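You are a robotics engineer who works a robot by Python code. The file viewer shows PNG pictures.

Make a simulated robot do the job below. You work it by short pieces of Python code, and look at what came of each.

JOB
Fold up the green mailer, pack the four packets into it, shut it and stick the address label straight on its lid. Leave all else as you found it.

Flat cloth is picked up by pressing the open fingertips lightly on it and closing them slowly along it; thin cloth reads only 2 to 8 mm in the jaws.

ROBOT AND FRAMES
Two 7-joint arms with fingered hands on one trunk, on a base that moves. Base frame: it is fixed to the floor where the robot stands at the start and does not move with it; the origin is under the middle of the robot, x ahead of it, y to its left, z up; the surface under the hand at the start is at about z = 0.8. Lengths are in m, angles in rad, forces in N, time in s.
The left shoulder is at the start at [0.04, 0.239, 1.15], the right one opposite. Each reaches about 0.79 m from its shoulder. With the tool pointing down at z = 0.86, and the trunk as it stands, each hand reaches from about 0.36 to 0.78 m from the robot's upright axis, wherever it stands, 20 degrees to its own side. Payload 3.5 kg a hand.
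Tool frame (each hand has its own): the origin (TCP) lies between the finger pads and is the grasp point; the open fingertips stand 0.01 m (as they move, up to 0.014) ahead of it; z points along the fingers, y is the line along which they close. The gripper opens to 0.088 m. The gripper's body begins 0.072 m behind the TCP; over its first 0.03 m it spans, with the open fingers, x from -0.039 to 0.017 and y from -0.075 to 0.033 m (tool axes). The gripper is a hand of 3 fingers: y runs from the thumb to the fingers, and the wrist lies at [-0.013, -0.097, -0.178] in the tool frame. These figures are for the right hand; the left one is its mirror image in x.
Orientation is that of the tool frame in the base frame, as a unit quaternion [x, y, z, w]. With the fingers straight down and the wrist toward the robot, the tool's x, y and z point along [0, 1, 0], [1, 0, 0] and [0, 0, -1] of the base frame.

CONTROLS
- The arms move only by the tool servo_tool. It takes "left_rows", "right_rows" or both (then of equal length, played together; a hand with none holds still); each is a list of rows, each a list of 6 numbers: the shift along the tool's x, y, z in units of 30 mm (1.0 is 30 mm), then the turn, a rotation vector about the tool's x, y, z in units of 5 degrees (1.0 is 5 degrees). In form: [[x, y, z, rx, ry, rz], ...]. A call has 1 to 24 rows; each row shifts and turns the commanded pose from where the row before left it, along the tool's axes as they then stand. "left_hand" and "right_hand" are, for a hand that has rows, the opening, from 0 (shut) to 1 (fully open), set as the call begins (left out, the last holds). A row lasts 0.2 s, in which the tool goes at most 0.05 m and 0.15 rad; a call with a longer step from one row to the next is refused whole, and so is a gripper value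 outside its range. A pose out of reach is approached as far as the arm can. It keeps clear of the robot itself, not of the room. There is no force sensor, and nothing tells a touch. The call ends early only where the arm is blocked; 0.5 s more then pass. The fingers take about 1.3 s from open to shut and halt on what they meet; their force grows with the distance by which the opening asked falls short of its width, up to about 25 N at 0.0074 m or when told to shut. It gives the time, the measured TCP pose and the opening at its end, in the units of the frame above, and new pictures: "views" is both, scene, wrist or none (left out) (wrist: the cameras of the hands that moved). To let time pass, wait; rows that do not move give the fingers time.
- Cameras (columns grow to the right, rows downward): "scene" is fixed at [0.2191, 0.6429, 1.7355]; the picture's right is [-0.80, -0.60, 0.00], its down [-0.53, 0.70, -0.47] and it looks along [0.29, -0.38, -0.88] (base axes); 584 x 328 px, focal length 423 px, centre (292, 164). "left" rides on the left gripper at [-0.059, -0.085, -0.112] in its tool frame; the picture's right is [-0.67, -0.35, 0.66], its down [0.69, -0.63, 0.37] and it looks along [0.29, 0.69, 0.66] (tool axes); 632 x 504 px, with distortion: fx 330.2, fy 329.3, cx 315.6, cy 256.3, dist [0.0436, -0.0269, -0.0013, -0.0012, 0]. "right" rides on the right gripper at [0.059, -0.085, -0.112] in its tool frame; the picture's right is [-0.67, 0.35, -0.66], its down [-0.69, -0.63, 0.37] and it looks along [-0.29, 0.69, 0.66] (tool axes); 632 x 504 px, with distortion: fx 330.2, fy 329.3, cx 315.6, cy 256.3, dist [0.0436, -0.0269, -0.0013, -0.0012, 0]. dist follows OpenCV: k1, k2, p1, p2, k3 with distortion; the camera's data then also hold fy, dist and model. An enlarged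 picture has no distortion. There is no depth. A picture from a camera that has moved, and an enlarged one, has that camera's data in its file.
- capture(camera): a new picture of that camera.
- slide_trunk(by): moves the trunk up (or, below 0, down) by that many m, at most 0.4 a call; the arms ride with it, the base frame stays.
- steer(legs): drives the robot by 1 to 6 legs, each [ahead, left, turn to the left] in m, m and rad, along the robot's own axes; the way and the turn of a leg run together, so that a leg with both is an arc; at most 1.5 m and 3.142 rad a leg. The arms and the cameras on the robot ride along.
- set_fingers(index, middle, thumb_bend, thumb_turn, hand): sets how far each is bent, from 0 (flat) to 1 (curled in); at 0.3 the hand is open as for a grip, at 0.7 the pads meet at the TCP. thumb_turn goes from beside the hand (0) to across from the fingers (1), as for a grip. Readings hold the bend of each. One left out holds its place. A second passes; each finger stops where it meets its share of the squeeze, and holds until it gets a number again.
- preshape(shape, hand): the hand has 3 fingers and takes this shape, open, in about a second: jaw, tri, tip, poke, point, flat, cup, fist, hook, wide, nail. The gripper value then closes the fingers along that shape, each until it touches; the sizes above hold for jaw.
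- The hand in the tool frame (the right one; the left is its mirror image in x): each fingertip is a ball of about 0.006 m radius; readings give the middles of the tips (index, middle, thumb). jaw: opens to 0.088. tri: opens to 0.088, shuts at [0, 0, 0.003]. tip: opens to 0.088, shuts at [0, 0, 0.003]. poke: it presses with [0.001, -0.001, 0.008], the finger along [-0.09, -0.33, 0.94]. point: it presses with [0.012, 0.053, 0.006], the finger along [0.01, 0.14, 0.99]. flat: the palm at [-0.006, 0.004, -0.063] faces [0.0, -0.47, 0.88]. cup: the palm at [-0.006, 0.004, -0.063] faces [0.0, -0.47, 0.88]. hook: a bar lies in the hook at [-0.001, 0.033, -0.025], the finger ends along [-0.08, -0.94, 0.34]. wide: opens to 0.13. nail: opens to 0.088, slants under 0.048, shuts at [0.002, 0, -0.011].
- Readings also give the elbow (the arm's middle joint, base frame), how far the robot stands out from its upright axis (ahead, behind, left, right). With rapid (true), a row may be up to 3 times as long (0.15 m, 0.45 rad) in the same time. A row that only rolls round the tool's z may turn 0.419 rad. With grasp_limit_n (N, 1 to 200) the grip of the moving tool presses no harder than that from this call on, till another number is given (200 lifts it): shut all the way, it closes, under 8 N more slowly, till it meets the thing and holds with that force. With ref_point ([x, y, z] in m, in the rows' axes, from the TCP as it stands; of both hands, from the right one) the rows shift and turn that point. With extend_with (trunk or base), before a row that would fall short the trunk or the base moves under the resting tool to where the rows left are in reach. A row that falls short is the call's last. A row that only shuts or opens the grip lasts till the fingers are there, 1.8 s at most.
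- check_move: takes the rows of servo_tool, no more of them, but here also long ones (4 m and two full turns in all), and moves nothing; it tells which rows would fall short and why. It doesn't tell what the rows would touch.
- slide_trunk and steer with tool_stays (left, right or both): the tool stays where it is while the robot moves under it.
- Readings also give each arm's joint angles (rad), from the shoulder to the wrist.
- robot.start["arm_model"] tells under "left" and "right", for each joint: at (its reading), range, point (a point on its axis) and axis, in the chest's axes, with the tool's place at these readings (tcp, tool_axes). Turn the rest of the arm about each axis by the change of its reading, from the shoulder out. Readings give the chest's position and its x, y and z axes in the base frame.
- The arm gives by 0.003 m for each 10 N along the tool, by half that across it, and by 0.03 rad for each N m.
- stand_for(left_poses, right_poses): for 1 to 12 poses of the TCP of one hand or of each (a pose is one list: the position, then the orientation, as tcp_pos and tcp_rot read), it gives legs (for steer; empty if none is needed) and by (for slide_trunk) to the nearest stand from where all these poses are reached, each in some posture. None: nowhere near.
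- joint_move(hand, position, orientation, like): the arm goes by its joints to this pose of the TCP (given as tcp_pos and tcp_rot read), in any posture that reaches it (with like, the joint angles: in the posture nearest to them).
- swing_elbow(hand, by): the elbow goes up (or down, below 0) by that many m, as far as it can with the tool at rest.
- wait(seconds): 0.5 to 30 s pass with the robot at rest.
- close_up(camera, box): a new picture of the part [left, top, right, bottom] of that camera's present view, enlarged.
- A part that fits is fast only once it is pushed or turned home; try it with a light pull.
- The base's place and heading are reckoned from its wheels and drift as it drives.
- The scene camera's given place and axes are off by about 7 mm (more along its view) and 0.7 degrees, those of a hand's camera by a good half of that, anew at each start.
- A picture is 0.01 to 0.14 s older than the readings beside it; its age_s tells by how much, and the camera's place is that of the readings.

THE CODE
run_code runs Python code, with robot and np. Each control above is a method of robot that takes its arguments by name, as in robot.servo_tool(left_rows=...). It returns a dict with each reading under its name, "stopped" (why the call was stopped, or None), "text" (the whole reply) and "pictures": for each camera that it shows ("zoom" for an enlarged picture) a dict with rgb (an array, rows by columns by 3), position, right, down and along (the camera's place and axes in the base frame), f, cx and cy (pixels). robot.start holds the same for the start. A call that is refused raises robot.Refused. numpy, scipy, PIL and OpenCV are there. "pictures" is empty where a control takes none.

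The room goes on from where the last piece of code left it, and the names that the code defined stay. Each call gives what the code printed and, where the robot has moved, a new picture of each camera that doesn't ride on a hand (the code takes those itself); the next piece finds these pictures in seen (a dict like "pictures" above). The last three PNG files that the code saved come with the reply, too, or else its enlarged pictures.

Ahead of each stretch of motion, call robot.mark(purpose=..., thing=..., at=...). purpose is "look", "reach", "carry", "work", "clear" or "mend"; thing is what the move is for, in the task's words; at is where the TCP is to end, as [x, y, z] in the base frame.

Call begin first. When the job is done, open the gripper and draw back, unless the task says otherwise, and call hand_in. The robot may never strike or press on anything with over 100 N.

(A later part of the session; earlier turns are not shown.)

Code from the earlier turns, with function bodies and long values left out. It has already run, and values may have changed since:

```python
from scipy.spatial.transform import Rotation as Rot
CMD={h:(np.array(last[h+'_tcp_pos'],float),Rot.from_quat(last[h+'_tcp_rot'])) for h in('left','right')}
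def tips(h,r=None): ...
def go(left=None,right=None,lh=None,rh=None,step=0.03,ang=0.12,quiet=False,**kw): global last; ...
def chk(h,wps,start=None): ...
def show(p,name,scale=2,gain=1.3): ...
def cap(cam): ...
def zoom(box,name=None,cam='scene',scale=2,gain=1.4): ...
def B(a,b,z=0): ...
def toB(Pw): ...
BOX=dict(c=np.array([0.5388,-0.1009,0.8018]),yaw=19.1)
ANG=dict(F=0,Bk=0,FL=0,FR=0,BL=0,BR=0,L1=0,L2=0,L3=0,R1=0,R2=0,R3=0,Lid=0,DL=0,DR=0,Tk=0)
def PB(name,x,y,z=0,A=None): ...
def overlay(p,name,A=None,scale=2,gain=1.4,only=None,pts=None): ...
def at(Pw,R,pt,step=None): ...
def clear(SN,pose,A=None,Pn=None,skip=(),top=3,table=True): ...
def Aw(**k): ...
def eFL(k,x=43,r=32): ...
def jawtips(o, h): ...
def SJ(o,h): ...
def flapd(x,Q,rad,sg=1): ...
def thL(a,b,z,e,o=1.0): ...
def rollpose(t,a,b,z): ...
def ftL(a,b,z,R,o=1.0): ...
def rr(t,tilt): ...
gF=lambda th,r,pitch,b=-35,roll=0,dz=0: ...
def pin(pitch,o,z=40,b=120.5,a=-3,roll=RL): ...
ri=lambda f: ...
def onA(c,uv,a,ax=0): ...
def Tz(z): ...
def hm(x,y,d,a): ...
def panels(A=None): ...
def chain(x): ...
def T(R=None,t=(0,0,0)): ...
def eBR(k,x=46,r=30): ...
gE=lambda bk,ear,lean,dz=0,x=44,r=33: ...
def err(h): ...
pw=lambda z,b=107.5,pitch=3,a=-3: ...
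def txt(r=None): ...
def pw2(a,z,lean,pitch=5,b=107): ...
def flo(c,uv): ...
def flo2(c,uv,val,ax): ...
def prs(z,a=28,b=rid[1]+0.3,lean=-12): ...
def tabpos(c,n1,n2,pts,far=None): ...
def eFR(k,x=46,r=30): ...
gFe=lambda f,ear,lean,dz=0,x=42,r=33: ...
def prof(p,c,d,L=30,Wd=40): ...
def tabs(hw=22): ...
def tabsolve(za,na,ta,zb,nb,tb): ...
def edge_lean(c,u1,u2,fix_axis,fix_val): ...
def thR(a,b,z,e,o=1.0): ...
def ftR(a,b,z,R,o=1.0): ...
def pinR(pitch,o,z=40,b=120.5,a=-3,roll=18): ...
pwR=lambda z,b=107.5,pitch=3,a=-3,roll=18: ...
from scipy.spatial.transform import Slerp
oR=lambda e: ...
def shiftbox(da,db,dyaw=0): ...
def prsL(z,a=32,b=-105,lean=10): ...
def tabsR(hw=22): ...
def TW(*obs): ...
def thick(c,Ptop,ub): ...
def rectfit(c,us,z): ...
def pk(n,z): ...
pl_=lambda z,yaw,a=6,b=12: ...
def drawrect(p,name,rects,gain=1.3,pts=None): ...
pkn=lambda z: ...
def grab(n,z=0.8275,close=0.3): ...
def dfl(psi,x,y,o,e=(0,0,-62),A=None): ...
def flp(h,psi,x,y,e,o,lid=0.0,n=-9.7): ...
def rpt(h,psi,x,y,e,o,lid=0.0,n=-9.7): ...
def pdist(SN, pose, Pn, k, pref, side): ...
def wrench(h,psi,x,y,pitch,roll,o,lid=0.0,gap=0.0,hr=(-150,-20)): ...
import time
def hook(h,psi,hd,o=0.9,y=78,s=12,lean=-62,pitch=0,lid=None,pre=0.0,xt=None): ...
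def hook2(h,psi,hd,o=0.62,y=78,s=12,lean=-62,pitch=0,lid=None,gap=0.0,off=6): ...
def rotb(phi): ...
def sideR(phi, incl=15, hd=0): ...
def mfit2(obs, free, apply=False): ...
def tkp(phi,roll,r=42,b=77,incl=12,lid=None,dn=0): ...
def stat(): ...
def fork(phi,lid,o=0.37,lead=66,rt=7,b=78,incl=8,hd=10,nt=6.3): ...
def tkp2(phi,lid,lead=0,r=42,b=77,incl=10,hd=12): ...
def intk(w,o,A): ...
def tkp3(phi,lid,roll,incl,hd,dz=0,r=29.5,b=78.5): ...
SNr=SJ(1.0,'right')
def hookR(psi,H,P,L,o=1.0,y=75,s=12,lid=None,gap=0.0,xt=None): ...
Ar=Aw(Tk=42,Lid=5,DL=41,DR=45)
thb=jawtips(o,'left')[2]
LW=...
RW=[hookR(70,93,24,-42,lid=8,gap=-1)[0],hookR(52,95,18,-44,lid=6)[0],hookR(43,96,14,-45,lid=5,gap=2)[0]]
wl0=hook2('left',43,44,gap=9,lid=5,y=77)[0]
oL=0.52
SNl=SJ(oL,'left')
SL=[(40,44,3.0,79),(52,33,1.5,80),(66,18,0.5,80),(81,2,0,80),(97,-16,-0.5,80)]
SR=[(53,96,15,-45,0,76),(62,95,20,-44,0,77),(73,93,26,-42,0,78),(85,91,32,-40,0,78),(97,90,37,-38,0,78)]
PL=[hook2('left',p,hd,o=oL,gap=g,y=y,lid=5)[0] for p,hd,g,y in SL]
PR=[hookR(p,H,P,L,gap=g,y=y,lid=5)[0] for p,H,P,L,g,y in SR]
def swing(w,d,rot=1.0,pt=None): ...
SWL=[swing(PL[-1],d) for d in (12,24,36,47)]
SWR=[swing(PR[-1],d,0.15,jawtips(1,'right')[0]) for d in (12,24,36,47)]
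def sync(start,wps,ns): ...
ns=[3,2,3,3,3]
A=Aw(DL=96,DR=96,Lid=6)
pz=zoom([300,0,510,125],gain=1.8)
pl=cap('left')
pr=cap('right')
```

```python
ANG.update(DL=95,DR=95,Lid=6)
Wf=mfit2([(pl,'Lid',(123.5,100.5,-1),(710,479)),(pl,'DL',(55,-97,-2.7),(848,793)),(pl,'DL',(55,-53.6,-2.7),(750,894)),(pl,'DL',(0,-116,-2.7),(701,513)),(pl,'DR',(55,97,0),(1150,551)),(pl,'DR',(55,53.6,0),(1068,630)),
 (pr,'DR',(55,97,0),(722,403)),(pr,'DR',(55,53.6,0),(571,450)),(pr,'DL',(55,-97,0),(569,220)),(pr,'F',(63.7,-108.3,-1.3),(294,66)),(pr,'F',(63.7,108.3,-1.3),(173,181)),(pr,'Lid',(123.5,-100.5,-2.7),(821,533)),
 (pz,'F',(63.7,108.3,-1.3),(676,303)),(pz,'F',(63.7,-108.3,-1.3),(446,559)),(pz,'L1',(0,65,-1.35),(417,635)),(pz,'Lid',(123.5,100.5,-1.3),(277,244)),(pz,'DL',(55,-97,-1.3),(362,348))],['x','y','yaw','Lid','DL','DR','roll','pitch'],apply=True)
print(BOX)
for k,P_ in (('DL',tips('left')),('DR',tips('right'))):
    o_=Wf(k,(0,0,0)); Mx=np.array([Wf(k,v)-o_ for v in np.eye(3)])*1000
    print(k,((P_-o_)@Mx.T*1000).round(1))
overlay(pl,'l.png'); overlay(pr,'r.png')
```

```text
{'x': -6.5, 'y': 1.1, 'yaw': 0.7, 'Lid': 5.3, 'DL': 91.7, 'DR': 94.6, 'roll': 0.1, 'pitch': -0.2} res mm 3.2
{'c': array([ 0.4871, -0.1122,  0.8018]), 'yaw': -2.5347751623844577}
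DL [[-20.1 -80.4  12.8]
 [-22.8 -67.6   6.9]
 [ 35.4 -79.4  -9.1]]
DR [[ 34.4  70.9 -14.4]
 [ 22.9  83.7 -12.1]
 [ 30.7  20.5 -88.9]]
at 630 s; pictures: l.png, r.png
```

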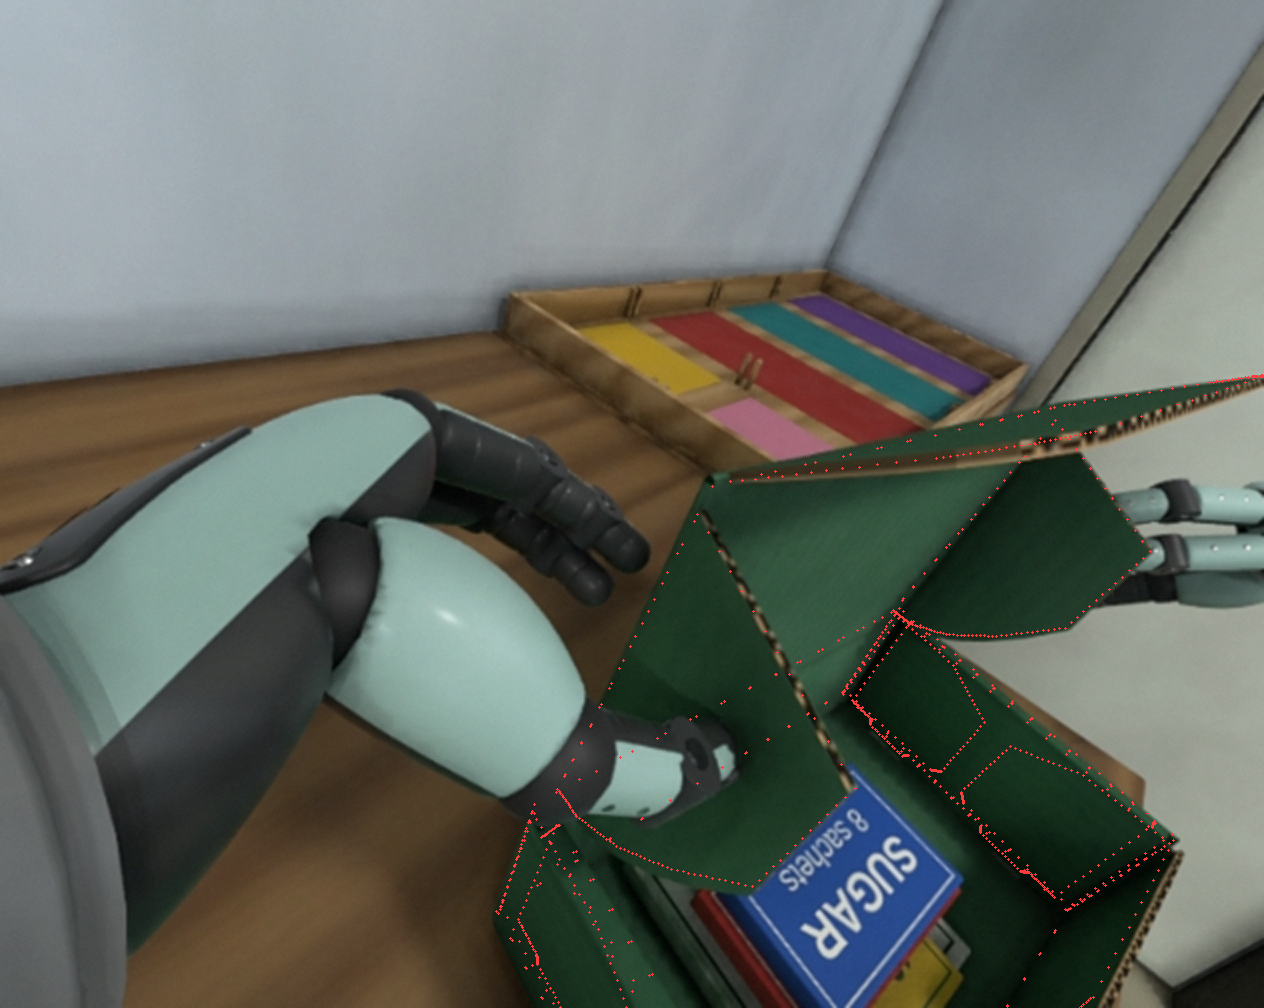

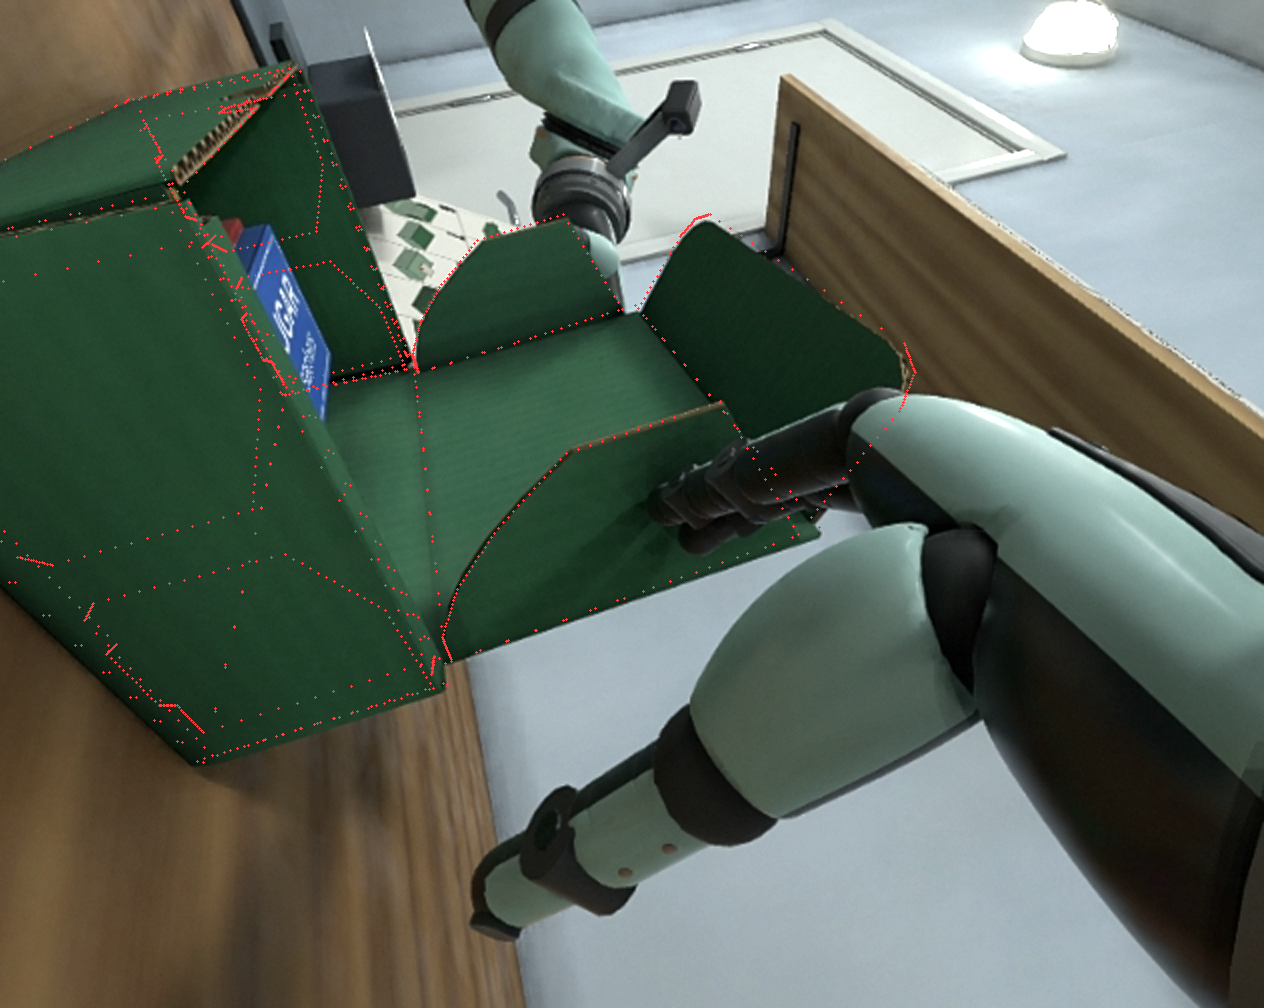

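```python
db=B(0,1,0)-B(0,0,0); da=B(1,0,0)-B(0,0,0); dz=np.array([0,0,0.001])
l0=(CMD['left'][0]-2.0*db-1.5*da,CMD['left'][1]); r0=(CMD['right'][0]+1.5*db-1.5*da,CMD['right'][1])
ds=(3,12,24,36,47)
SWL=[swing(l0,d) for d in ds]; SWR=[swing(r0,d,0.25,jawtips(1,'right')[0]) for d in ds]
A=Aw(DL=95,DR=95,Lid=52); print(clear(SNl,SWL[-1],A,skip=[('th','DL')],top=3),clear(SNr,SWR[-1],A,skip=[('idx','DR'),('mid','DR')],top=3))
ns=[2,2,2,2,2]
robot.mark(purpose='work',thing="green mailer's lid",at=[float(v) for v in SWL[-1][0]])
go(left=sync(CMD['left'],SWL,ns),right=sync(CMD['right'],SWR,ns),step=0.045,ang=0.149)
print(toB(tips('left')).round(1),toB(tips('right')).round(1))
pz=zoom([300,0,510,125],gain=1.8); overlay(pz,'z2.png',A,gain=1.8)
pl=cap('left'); overlay(pl,'l.png',A)
pr=cap('right'); overlay(pr,'r.png',A)
```

```text
[(8.3, 'idx3', 'Lid'), (11.9, 'th2', 'L2'), (13.1, 'th2', 'L3')] [(9.8, 'idx3', 'R2'), (11.2, 'idx3', 'R3'), (13.2, 'idx3', 'R1')]
left tcp [ 0.4937 -0.0147  0.9135] err mm [1.9 0.2 2.2] ang [0.1 0.1 0.5] w 0.0455 bend [0.49, 0.49, 0.49, 1.0]
right tcp [ 0.473  -0.2566  0.8609] err mm [1.9 1.2 1.1] ang [ 0.1  0.3 -0.1] w 0.0808 bend [0.3, 0.3, 0.34, 0.97]
[[ 18.6  84.4 132.8]
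 [ 28.8  90.7 125.2]
 [-16.5 104.6  91. ]] [[ -15.5 -102.6   84. ]
 [  -4.5 -107.    93. ]
 [  -1.2 -183.9   28.8]]
at 638 s; pictures: scene, z2.png, l.png, r.png
```

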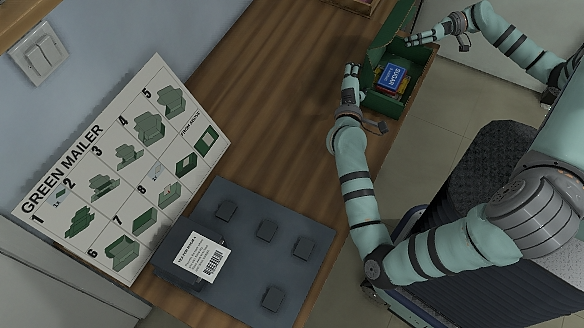

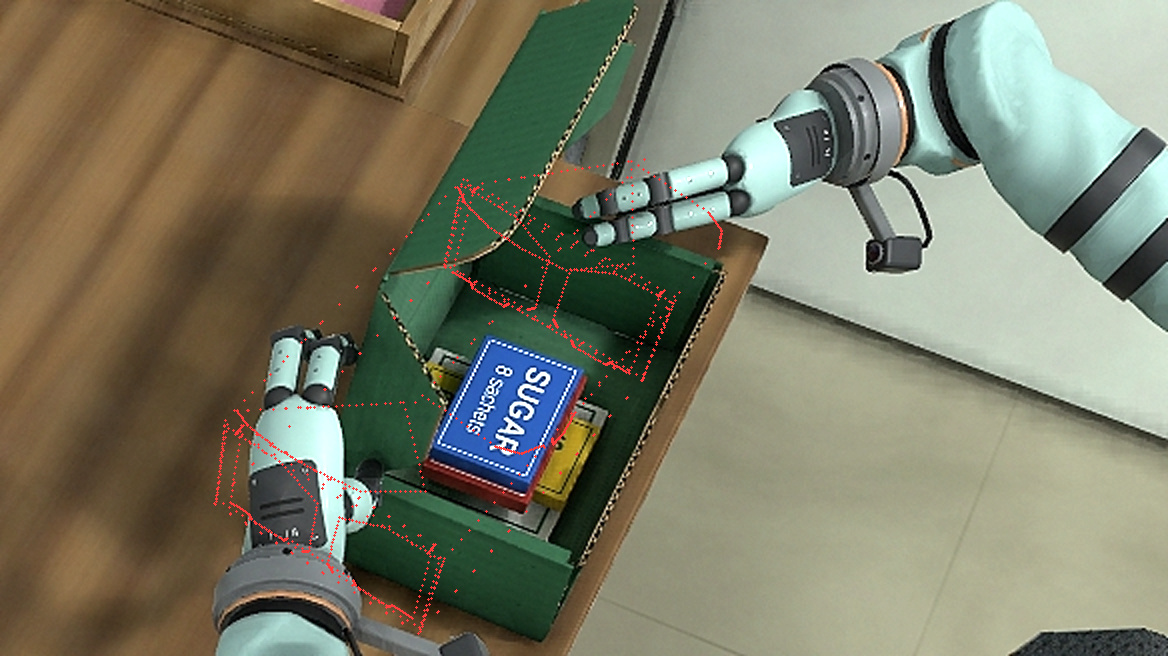

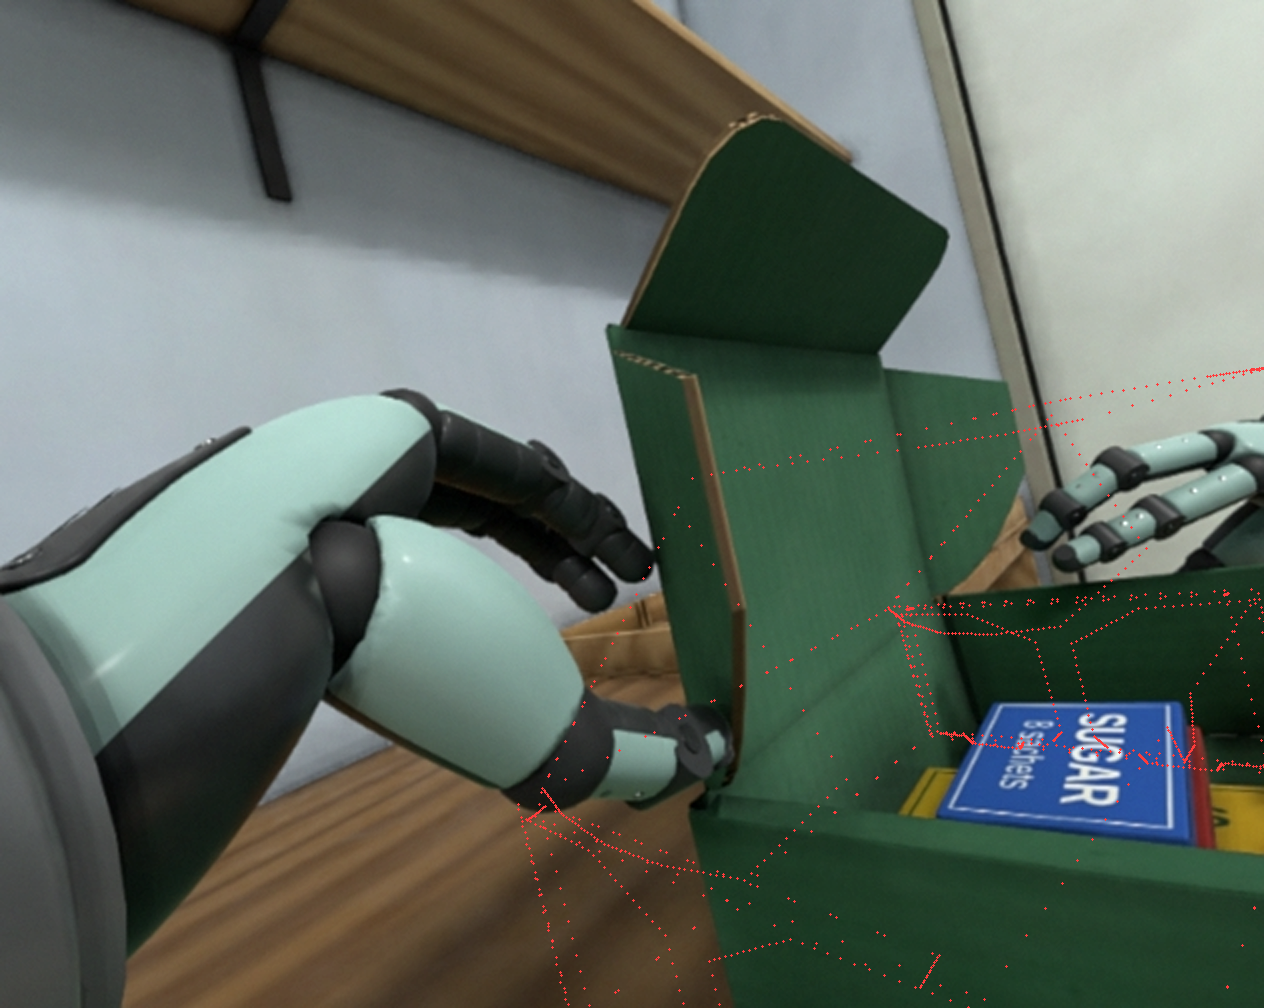

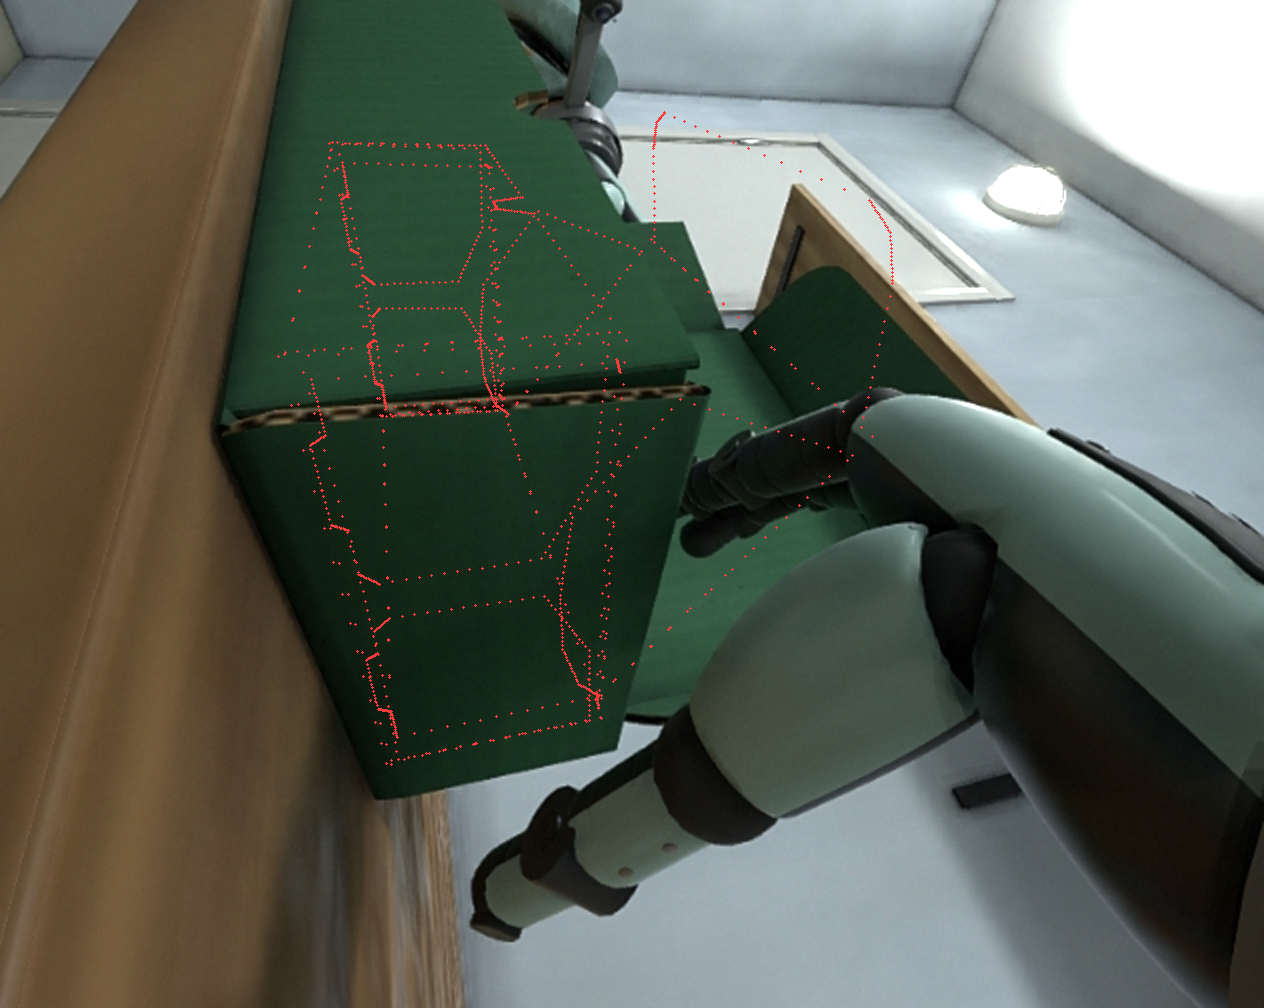

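```python
pz=zoom([330,0,540,140],'z1.png',gain=1.8)
show(pl,'l.png',2,1.6); show(pr,'r.png',2,1.8)
```

```text
at 640 s; pictures: z1.png, l.png, r.png
```

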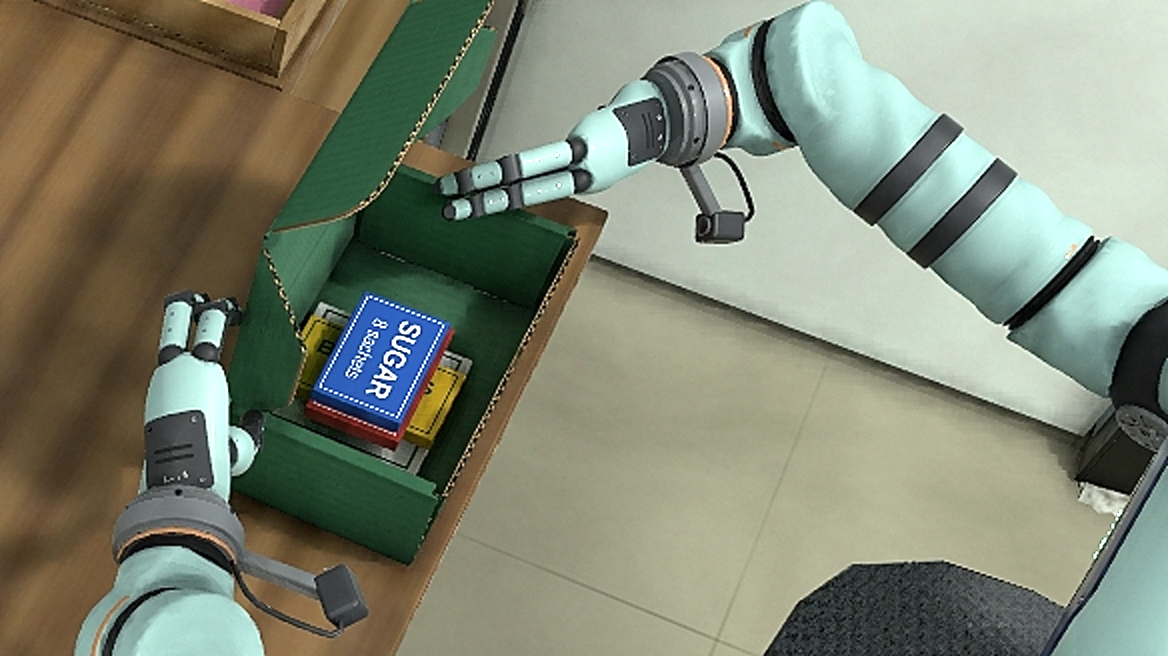

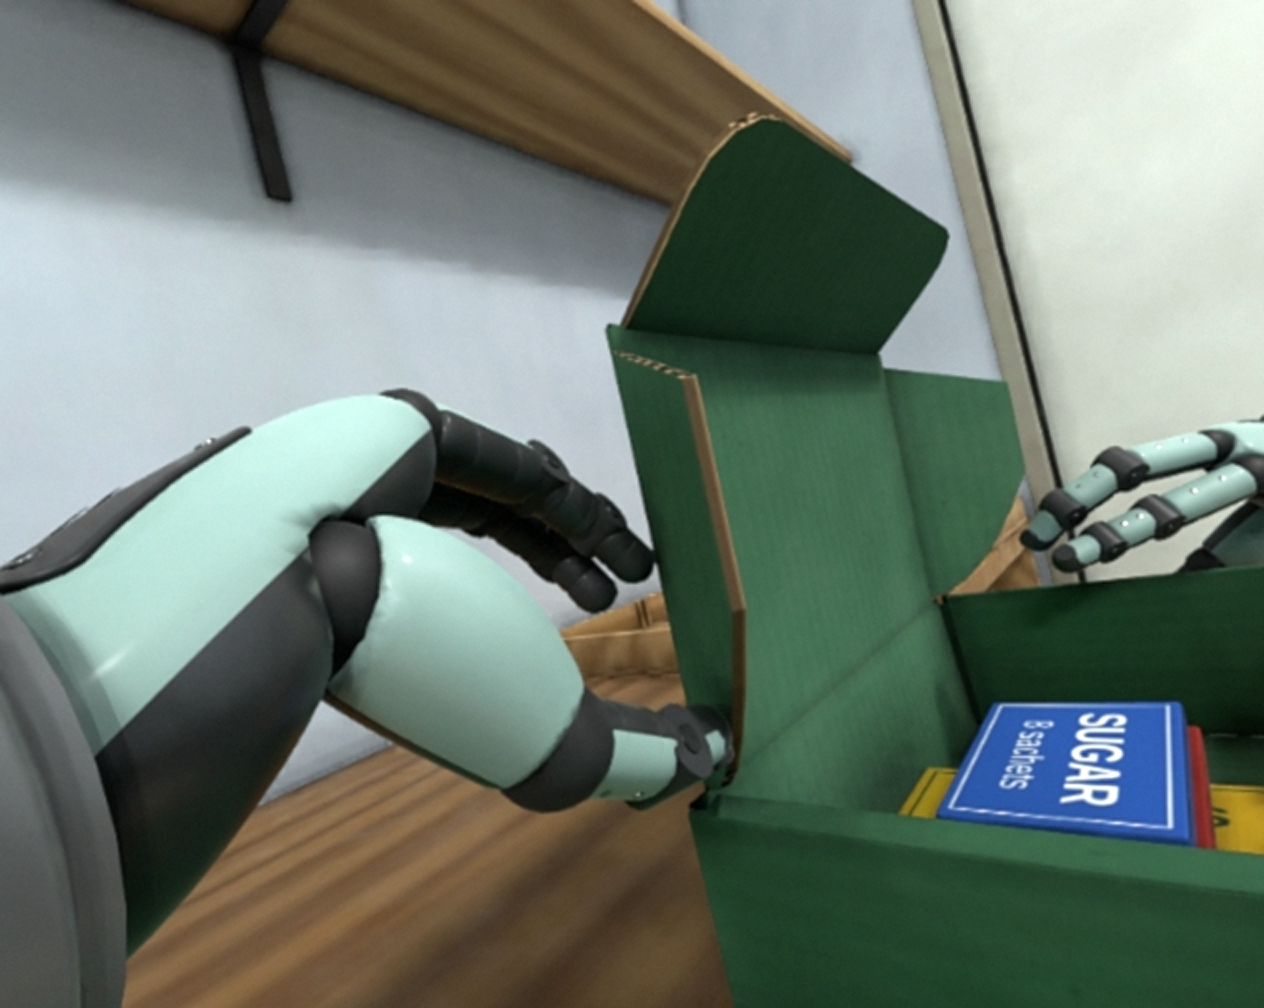

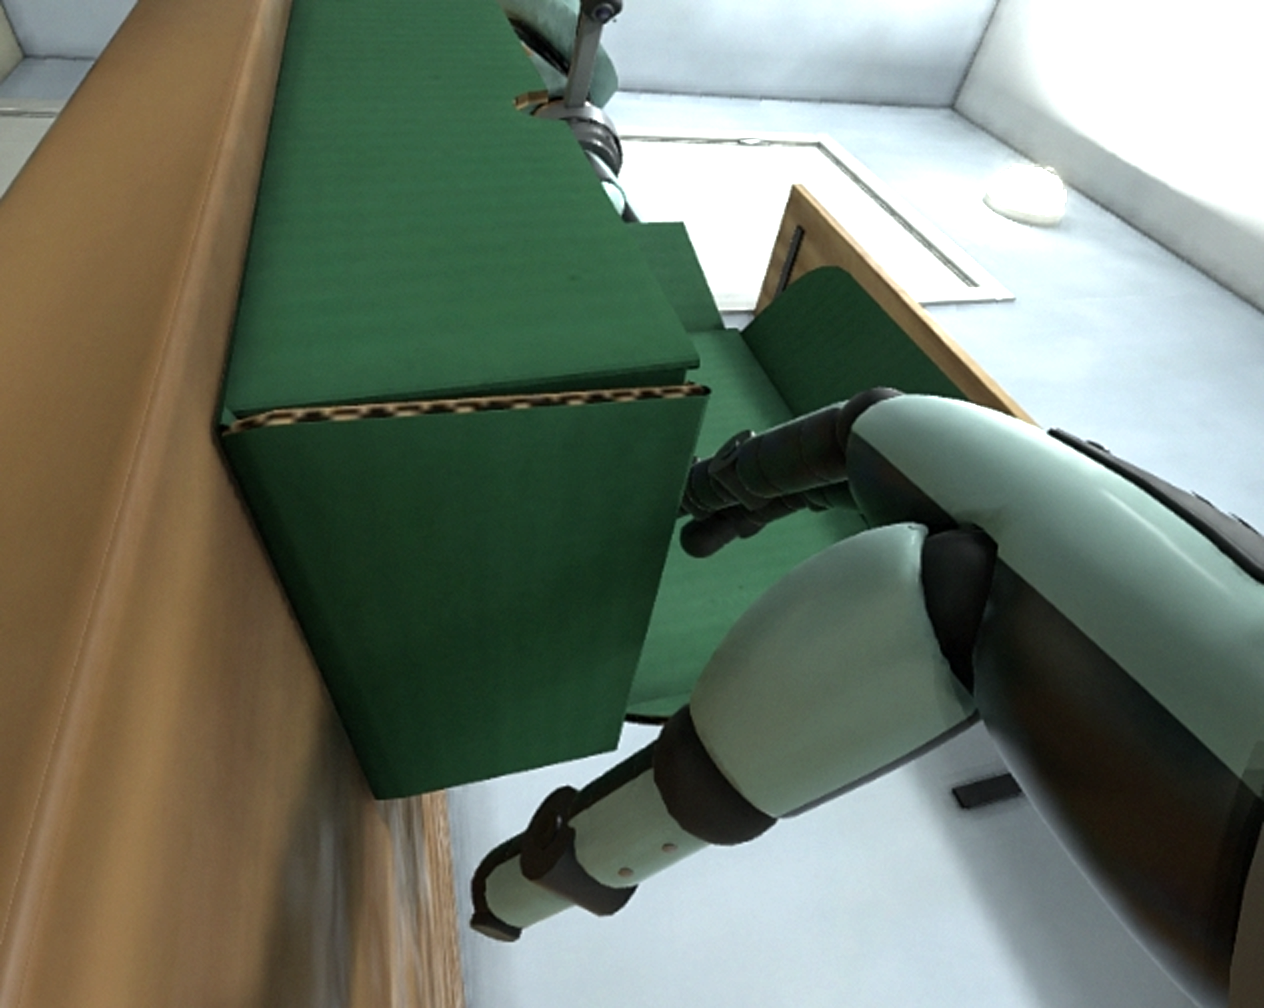

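```python
BOX['c'][:2]=[0.448,-0.14]; BOX['yaw']=6; ANG.update(DL=62,DR=52,Lid=5,Tk=46)
Wf=mfit2([(pl,'Lid',(123.5,100.5,-1),(609,326)),(pl,'DL',(55,-97,0),(695,377)),(pl,'DL',(55,-53.6,0),(744,609)),(pl,'DR',(55,97,0),(1005,381)),(pl,'Lid',(123.5,-100.5,0),(881,353)),(pl,'Tk',((58,-70,0),(58,70,0)),(860,172)),
 (pr,'DL',(55,-97,0),(684,222)),(pr,'R1',(0,65,-2.7),(376,799)),(pr,'R1',(66.2,65,-2.7),(618,749)),(pr,'F',(63.7,108.3,-2.7),(699,365)),
 (pz,'F',(63.7,108.3,-1.3),(577,240)),(pz,'F',(63.7,-108.3,-1.3),(443,496)),(pz,'L1',(0,65,-1.35),(410,565)),(pz,'Lid',(123.5,100.5,-1.3),(265,237)),(pz,'DL',(55,-97,-1.3),(304,348)),(pz,'DR',(55,97,-1.3),(496,29))],['x','y','yaw','Lid','DL','DR','Tk','roll','pitch'],apply=True)
print(BOX); print(PB('R1',0,65),toB(tips('left')).round(),toB(tips('right')).round())
for a,b in [(-67,112),(-67,-112),(67,-112),(67,112)]:
    q=B(a,b,0); print(q.round(3),'front margin %.3f'%(q[0]-(0.355-0.146*q[1])),'right margin %.3f'%(q[1]-(-0.345+0.146*(q[0]-0.45))))
overlay(pz,'z2.png',gain=1.8); overlay(pl,'l.png'); overlay(pr,'r.png')
```

```text
{'x': 6.1, 'y': -1.0, 'yaw': 2.0, 'Lid': 3.9, 'DL': 53.8, 'DR': 52.5, 'Tk': 46.7, 'roll': 0.2, 'pitch': 0.0} res mm 1.9
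{'c': array([ 0.4541, -0.141 ,  0.8018]), 'yaw': 7.958411118691303}
[  65.     -109.1      -1.2932] [[ 70. 104. 133.]
 [ 82. 108. 125.]
 [ 40. 130.  91.]] [[   3.  -74.   84.]
 [  13.  -80.   93.]
 [   2. -157.   29.]]
[ 0.372 -0.039  0.802] front margin 0.011 right margin 0.317
[ 0.403 -0.261  0.802] front margin 0.010 right margin 0.091
[ 0.536 -0.243  0.802] front margin 0.146 right margin 0.090
[ 0.505 -0.021  0.802] front margin 0.147 right margin 0.316
at 640 s; pictures: z2.png, l.png, r.png
```

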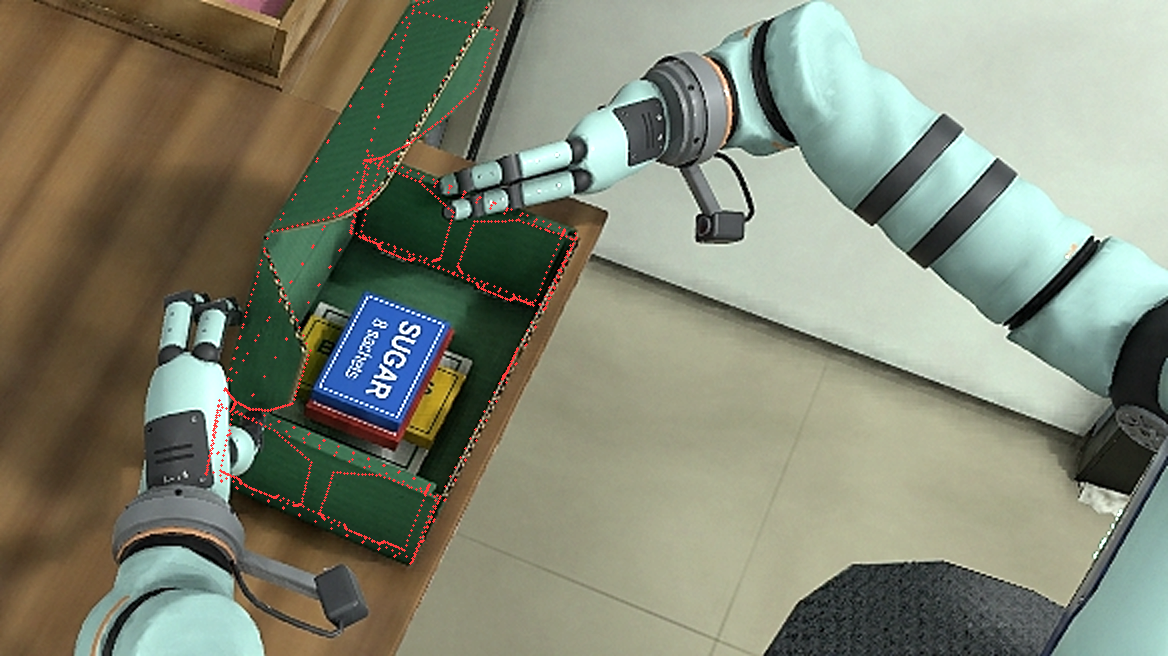

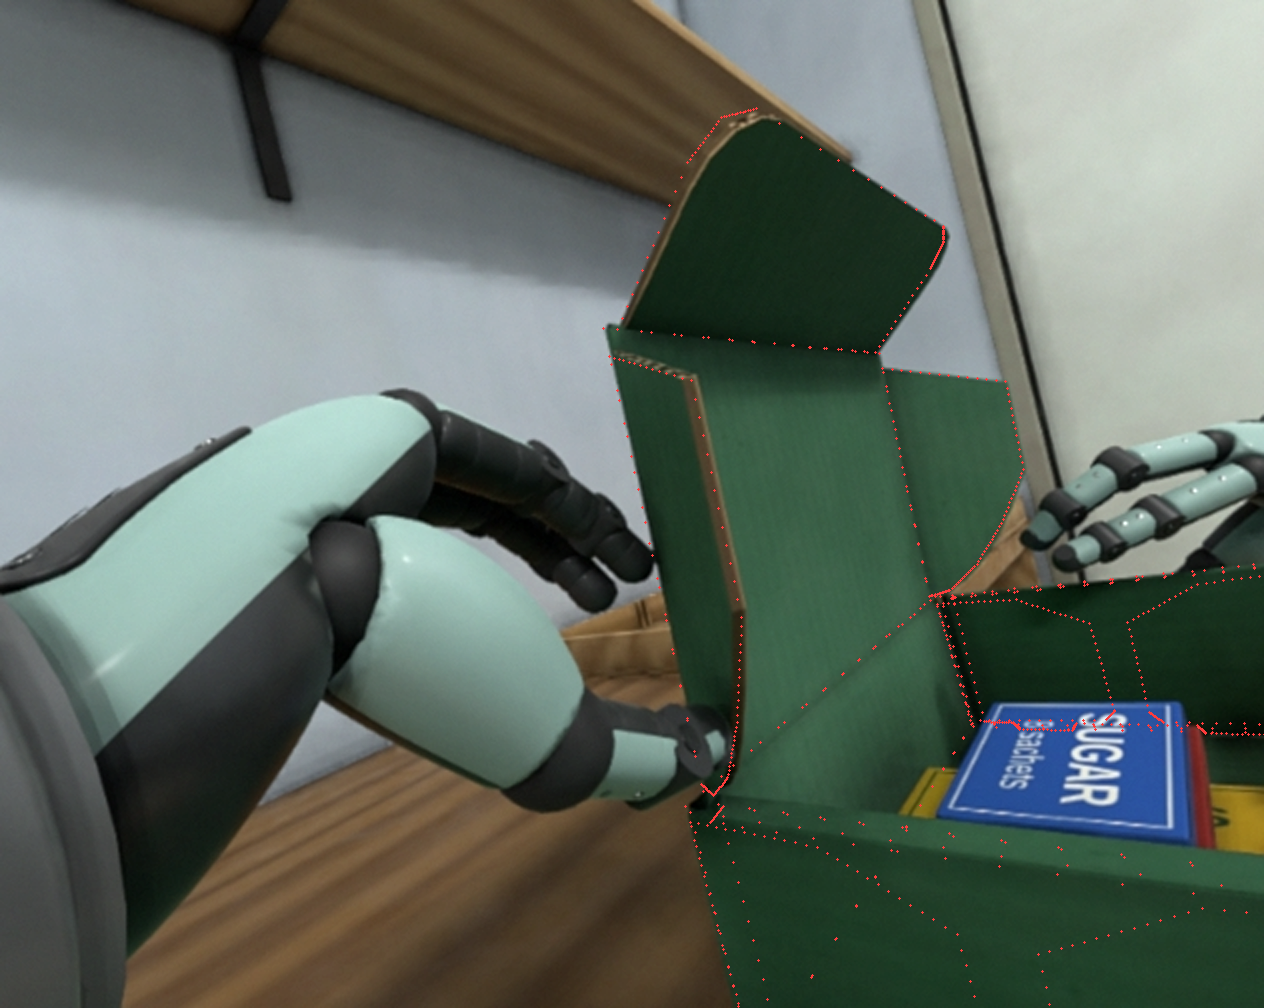

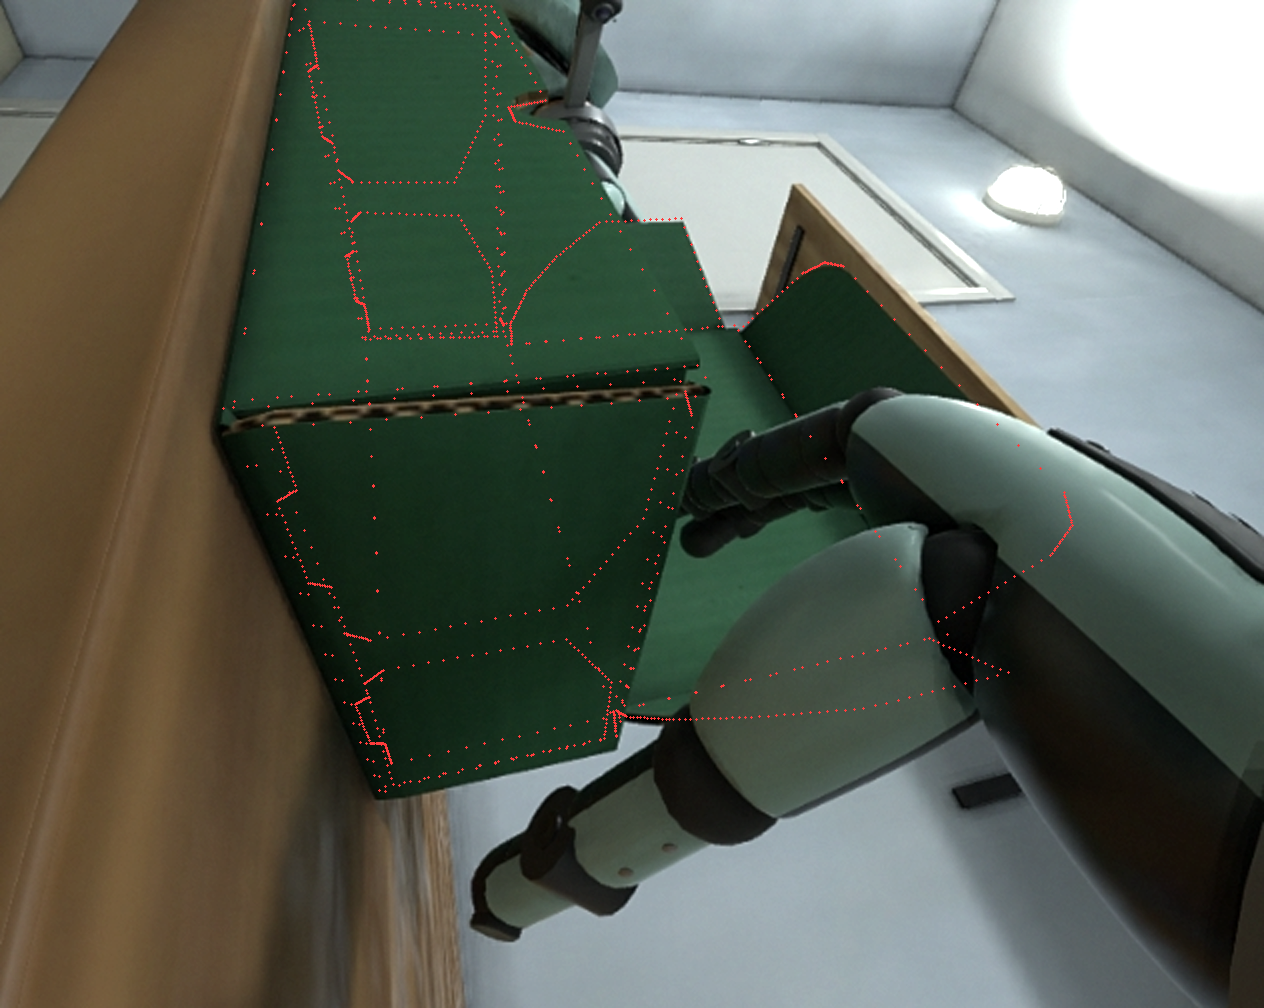

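```python
from scipy.optimize import minimize
def sim2(Fs,Ts,muf,mut,muth,kc=0.66,Nth=14.0,verbose=False,extra=0.0):
    # quasi-static side view, units mm, N, N*mm ; Fs: list of arrays (nf,2) finger centres ; Ts: thumb points
    k=kc*1000; q=np.array([0,0,0,np.radians(2.5),np.radians(46.5)]); pk=[17.3+1.6,86.]
    def geo(q):
        X,Z,al,th,ph=q; c,s=np.cos(al),np.sin(al); Rm=np.array([[c,-s],[s,c]]); o=np.array([X,Z])
        feet=[o+Rm@np.array([sx*66,0.]) for sx in (-1,1)]; H=o+Rm@np.array([67,68.]); a1=th+al; a2=a1+ph
        d1=np.array([-np.sin(a1),np.cos(a1)]); d2=np.array([-np.sin(a2),np.cos(a2)]); Ap=H+123.5*d1
        return feet,o+Rm@np.array([5,35.]),H,d1,Ap,d2
    def cre(a,p,off):
        a=np.degrees(a)+off; rest=max(0,0.6*(p-9))
        if a<=p: return 0.5*k*np.radians(a-rest)**2
        e0=np.radians(p-rest); d=np.radians(a-p); return 0.5*k*e0**2+k*e0*d+0.2*k*d*d
    def cont(q,F,T):
        feet,G,H,d1,Ap,d2=geo(q); F=F+[0,2.7]; T=T+[0,2.7]; n2=np.array([d2[1],-d2[0]]); n1=np.array([d1[1],-d1[0]])
        r=(F-Ap)@d2; pe=7.35-(F-Ap)@n2; return feet,G,r,pe,np.array([-(T-H)@n1,(T-H)@d1])
    N=np.zeros(2+len(Fs[0])); N[:2]=0.6; prev=cont(q,Fs[0],Ts[0]); out=[]
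    sc=np.array([1,1,0.01,0.01,0.02])
    for F,T in zip(Fs,Ts):
        for it in range(3):
            def E(u):
                qq=u*sc; feet,G,r,pe,tl=cont(qq,F,T); e=cre(qq[3],pk[0],3.1)+cre(qq[4],pk[1],0)+1.2*G[1]
                for i in range(2): e+=10*min(0,feet[i][1])**2+mut*N[i]*np.hypot(feet[i][0]-prev[0][i][0],0.02)
                e+=(2.5*np.maximum(pe,0)**2+muf*N[2:]*np.hypot(r-prev[2],0.05)).sum()
                e+=muth*Nth*np.sqrt(((tl-prev[4])**2).sum()+0.05**2)+extra*1000*np.hypot(qq[3]-q0[3],1e-3)
                return e
            if it==0: q0=q.copy()
            q=minimize(E,q/sc,method='BFGS',options=dict(gtol=2e-3,maxiter=60)).x*sc; c=cont(q,F,T)
            N=0.3*N+0.7*np.r_[[20*max(0,-f[1]) for f in c[0]],5*np.maximum(c[3],0)]
        prev=c; pk=[max(pk[0],np.degrees(q[3])+3.1),max(pk[1],np.degrees(q[4]))]
        out.append(np.r_[q[0],np.degrees(q[2:]),c[2],c[4],N[2:].sum()])
    return np.array(out)
def Fpt(th,ph,r,n=7.35):
    a1=np.radians(th); a2=np.radians(th+ph); return np.array([67,65.3])+123.5*np.array([-np.sin(a1),np.cos(a1)])+r*np.array([-np.sin(a2),np.cos(a2)])+n*np.array([np.cos(a2),np.sin(a2)])
def Tpt(th,x,y):
    a1=np.radians(th); return np.array([67,65.3])+y*np.array([-np.sin(a1),np.cos(a1)])+x*np.array([-np.cos(a1),-np.sin(a1)])
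def mkpath(keys,n=6):
    Fs=[];Ts=[]
    for a,b in zip(keys[:-1],keys[1:]):
        for t in np.arange(n)/n:
            v=np.array(a)+(np.array(b)-np.array(a))*t; Fs.append(Fpt(*v[:3])[None]); Ts.append(Tpt(v[0],*v[3:]))
    v=keys[-1]; Fs.append(Fpt(*v[:3])[None]); Ts.append(Tpt(v[0],*v[3:])); return Fs,Ts
np.set_printoptions(linewidth=160,suppress=True)
t0=time.time()
keys=[(2.5,45,44,40,92),(8,66,38,40,78),(25,64,36,40,78),(50,62,36,40,78)]
Fs,Ts=mkpath(keys)
for mu in [(0.35,0.35,0.35),(0.2,0.3,0.1),(0.8,0.3,0.8),(0.15,0.25,0.0)]:
    o_=sim2(Fs,Ts,*mu); print(mu,' X,pitch,lid,tuck,r,tx,ty,N'); print(o_[::3].round(1))
print(time.time()-t0)
```

```text
(0.35, 0.35, 0.35)  X,pitch,lid,tuck,r,tx,ty,N
[[-0.   0.   2.5 46.2 43.9 40.  92.   0. ]
 [ 8.2 -0.1 11.  46.2 39.4 39.6 90.4  0. ]
 [11.3 -0.1 16.7 47.4 34.7 38.9 86.6  0.4]
 [10.1  0.  23.8 47.2 35.  38.9 86.6  0.3]
 [ 9.   0.1 31.2 47.  35.2 38.9 86.5  0.2]
 [ 8.   0.1 42.4 47.3 36.6 39.  86.5  0.3]
 [ 7.5  0.1 53.7 47.4 37.8 39.1 86.5  0.3]]
(0.2, 0.3, 0.1)  X,pitch,lid,tuck,r,tx,ty,N
[[-0.   0.   2.5 46.2 43.9 40.  92.   0. ]
 [ 0.1 -0.   7.5 48.8 38.  36.8 86.6  0.8]
 [ 0.1 -0.  13.2 50.4 30.1 33.  81.4  1.7]
 [ 0.1  0.  21.6 49.2 29.2 33.  81.3  1.2]
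 [ 0.1  0.  29.8 48.6 28.7 33.3 81.1  1. ]
 [-0.   0.  41.7 49.2 29.4 34.  80.7  1.1]
 [-0.   0.  53.5 50.5 30.5 35.  80.3  1.6]]
(0.8, 0.3, 0.8)  X,pitch,lid,tuck,r,tx,ty,N
[[-0.   0.   2.5 46.2 43.9 40.  92.   0. ]
 [11.1 -0.1 12.5 46.2 39.2 40.  92.   0. ]
 [19.3 -0.1 20.7 46.2 34.9 40.  91.9  0. ]
 [17.1  0.  27.1 46.2 36.  40.  91.9  0. ]
 [15.4  0.1 33.9 46.2 36.9 40.  91.9  0. ]
 [13.7  0.1 44.4 46.2 39.  40.1 91.8  0. ]
 [12.9  0.1 55.1 46.2 40.9 40.1 91.8  0. ]]
(0.15, 0.25, 0.0)  X,pitch,lid,tuck,r,tx,ty,N
[[ 0.  -0.   2.8 46.2 43.3 39.5 92.3  0. ]
 [-0.   0.   7.7 47.9 37.4 36.2 86.7  0.5]
 [-0.1  0.  13.4 49.4 29.4 32.3 81.4  1.3]
 [-0.2  0.  21.2 50.2 29.4 33.2 81.   1.6]
 [-0.3  0.  29.  51.  29.5 34.1 80.5  1.9]
 [-0.3  0.  40.8 52.1 30.4 35.1 80.   2.2]
 [-0.3  0.  52.5 53.7 31.7 36.3 79.5  2.6]]
9.094154834747314
at 640 s; pictures: none, as the robot has not moved
```

```python
keys=[(2.5,45,46,42,92),(10,62,40,41,80),(25,62,38,40,79),(49,62,38,40,79)]
Fs,Ts=mkpath(keys)
for mu,ex in [((0.35,0.35,0.1),0.3),((0.8,0.3,0.35),0.3),((0.2,0.3,0.1),0.15)]:
    o_=sim2(Fs,Ts,*mu,extra=ex); print(mu,ex); print(o_[::6].round(1))
print([ (Fpt(*k[:3]).round(1),Tpt(k[0],*k[3:]).round(1),np.linalg.norm(Fpt(*k[:3])-Tpt(k[0],*k[3:])).round(1)) for k in keys])
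Fs0,Ts0=mkpath([(3.8,10,10,35,77),(51,10,10,35,77)],18); Fs0=[f+[200,200] for f in Fs0]
for m in (0.05,0.1,0.15,0.25): print(m,sim2(Fs0,Ts0,0.3,0.3,m)[-1].round(1))
```

```text
(0.35, 0.35, 0.1) 0.3
[[-0.   0.   2.5 46.2 45.8 42.  92.   0. ]
 [-0.8 -0.1  7.4 66.  44.3 43.9 78.2  5.4]
 [-0.8 -0.  21.4 68.2 44.  44.1 76.3  5.9]
 [-0.7  0.  45.4 68.6 43.9 44.2 76.   5.9]]
(0.8, 0.3, 0.35) 0.3
[[-0.   0.   2.5 46.2 45.8 42.  92.   0. ]
 [ 0.  -0.2  8.3 64.2 43.8 43.7 79.2  5.2]
 [ 0.2 -0.2 22.4 66.1 43.5 43.9 77.6  5.7]
 [ 0.6  0.  46.3 66.4 43.5 43.9 77.5  5.3]]
(0.2, 0.3, 0.1) 0.15
[[-0.   0.   2.5 46.2 45.8 42.  92.   0. ]
 [-0.  -0.  11.7 56.3 37.4 38.6 81.4  3.2]
 [ 0.  -0.  26.2 57.4 36.2 38.3 80.   3.7]
 [ 0.1  0.  50.1 57.7 36.2 38.4 79.9  3.6]]
[(array([ 32.7, 225.2]), array([ 21. , 155.4]), np.float64(70.8)), (array([  9.8, 206.3]), array([ 12.7, 137. ]), np.float64(69.4)), (array([-22.8, 186.6]), array([ -2.6, 120. ]), np.float64(69.5)), (array([-64.3, 139.6]), array([-18.9,  86.9]), np.float64(69.5))]
0.05 [-2.2  0.   7.9 46.2  2.3 76.  32.   0. ]
0.1 [ -6.6   0.   12.3  46.2 -24.7  68.9  36.9   0. ]
0.15 [ -4.8   0.   20.   46.2 -63.6  65.1  46.4   0. ]
0.25 [  -0.3    0.    47.4   46.2 -202.8   39.4   74.5    0. ]
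at 640 s; pictures: none, as the robot has not moved
```

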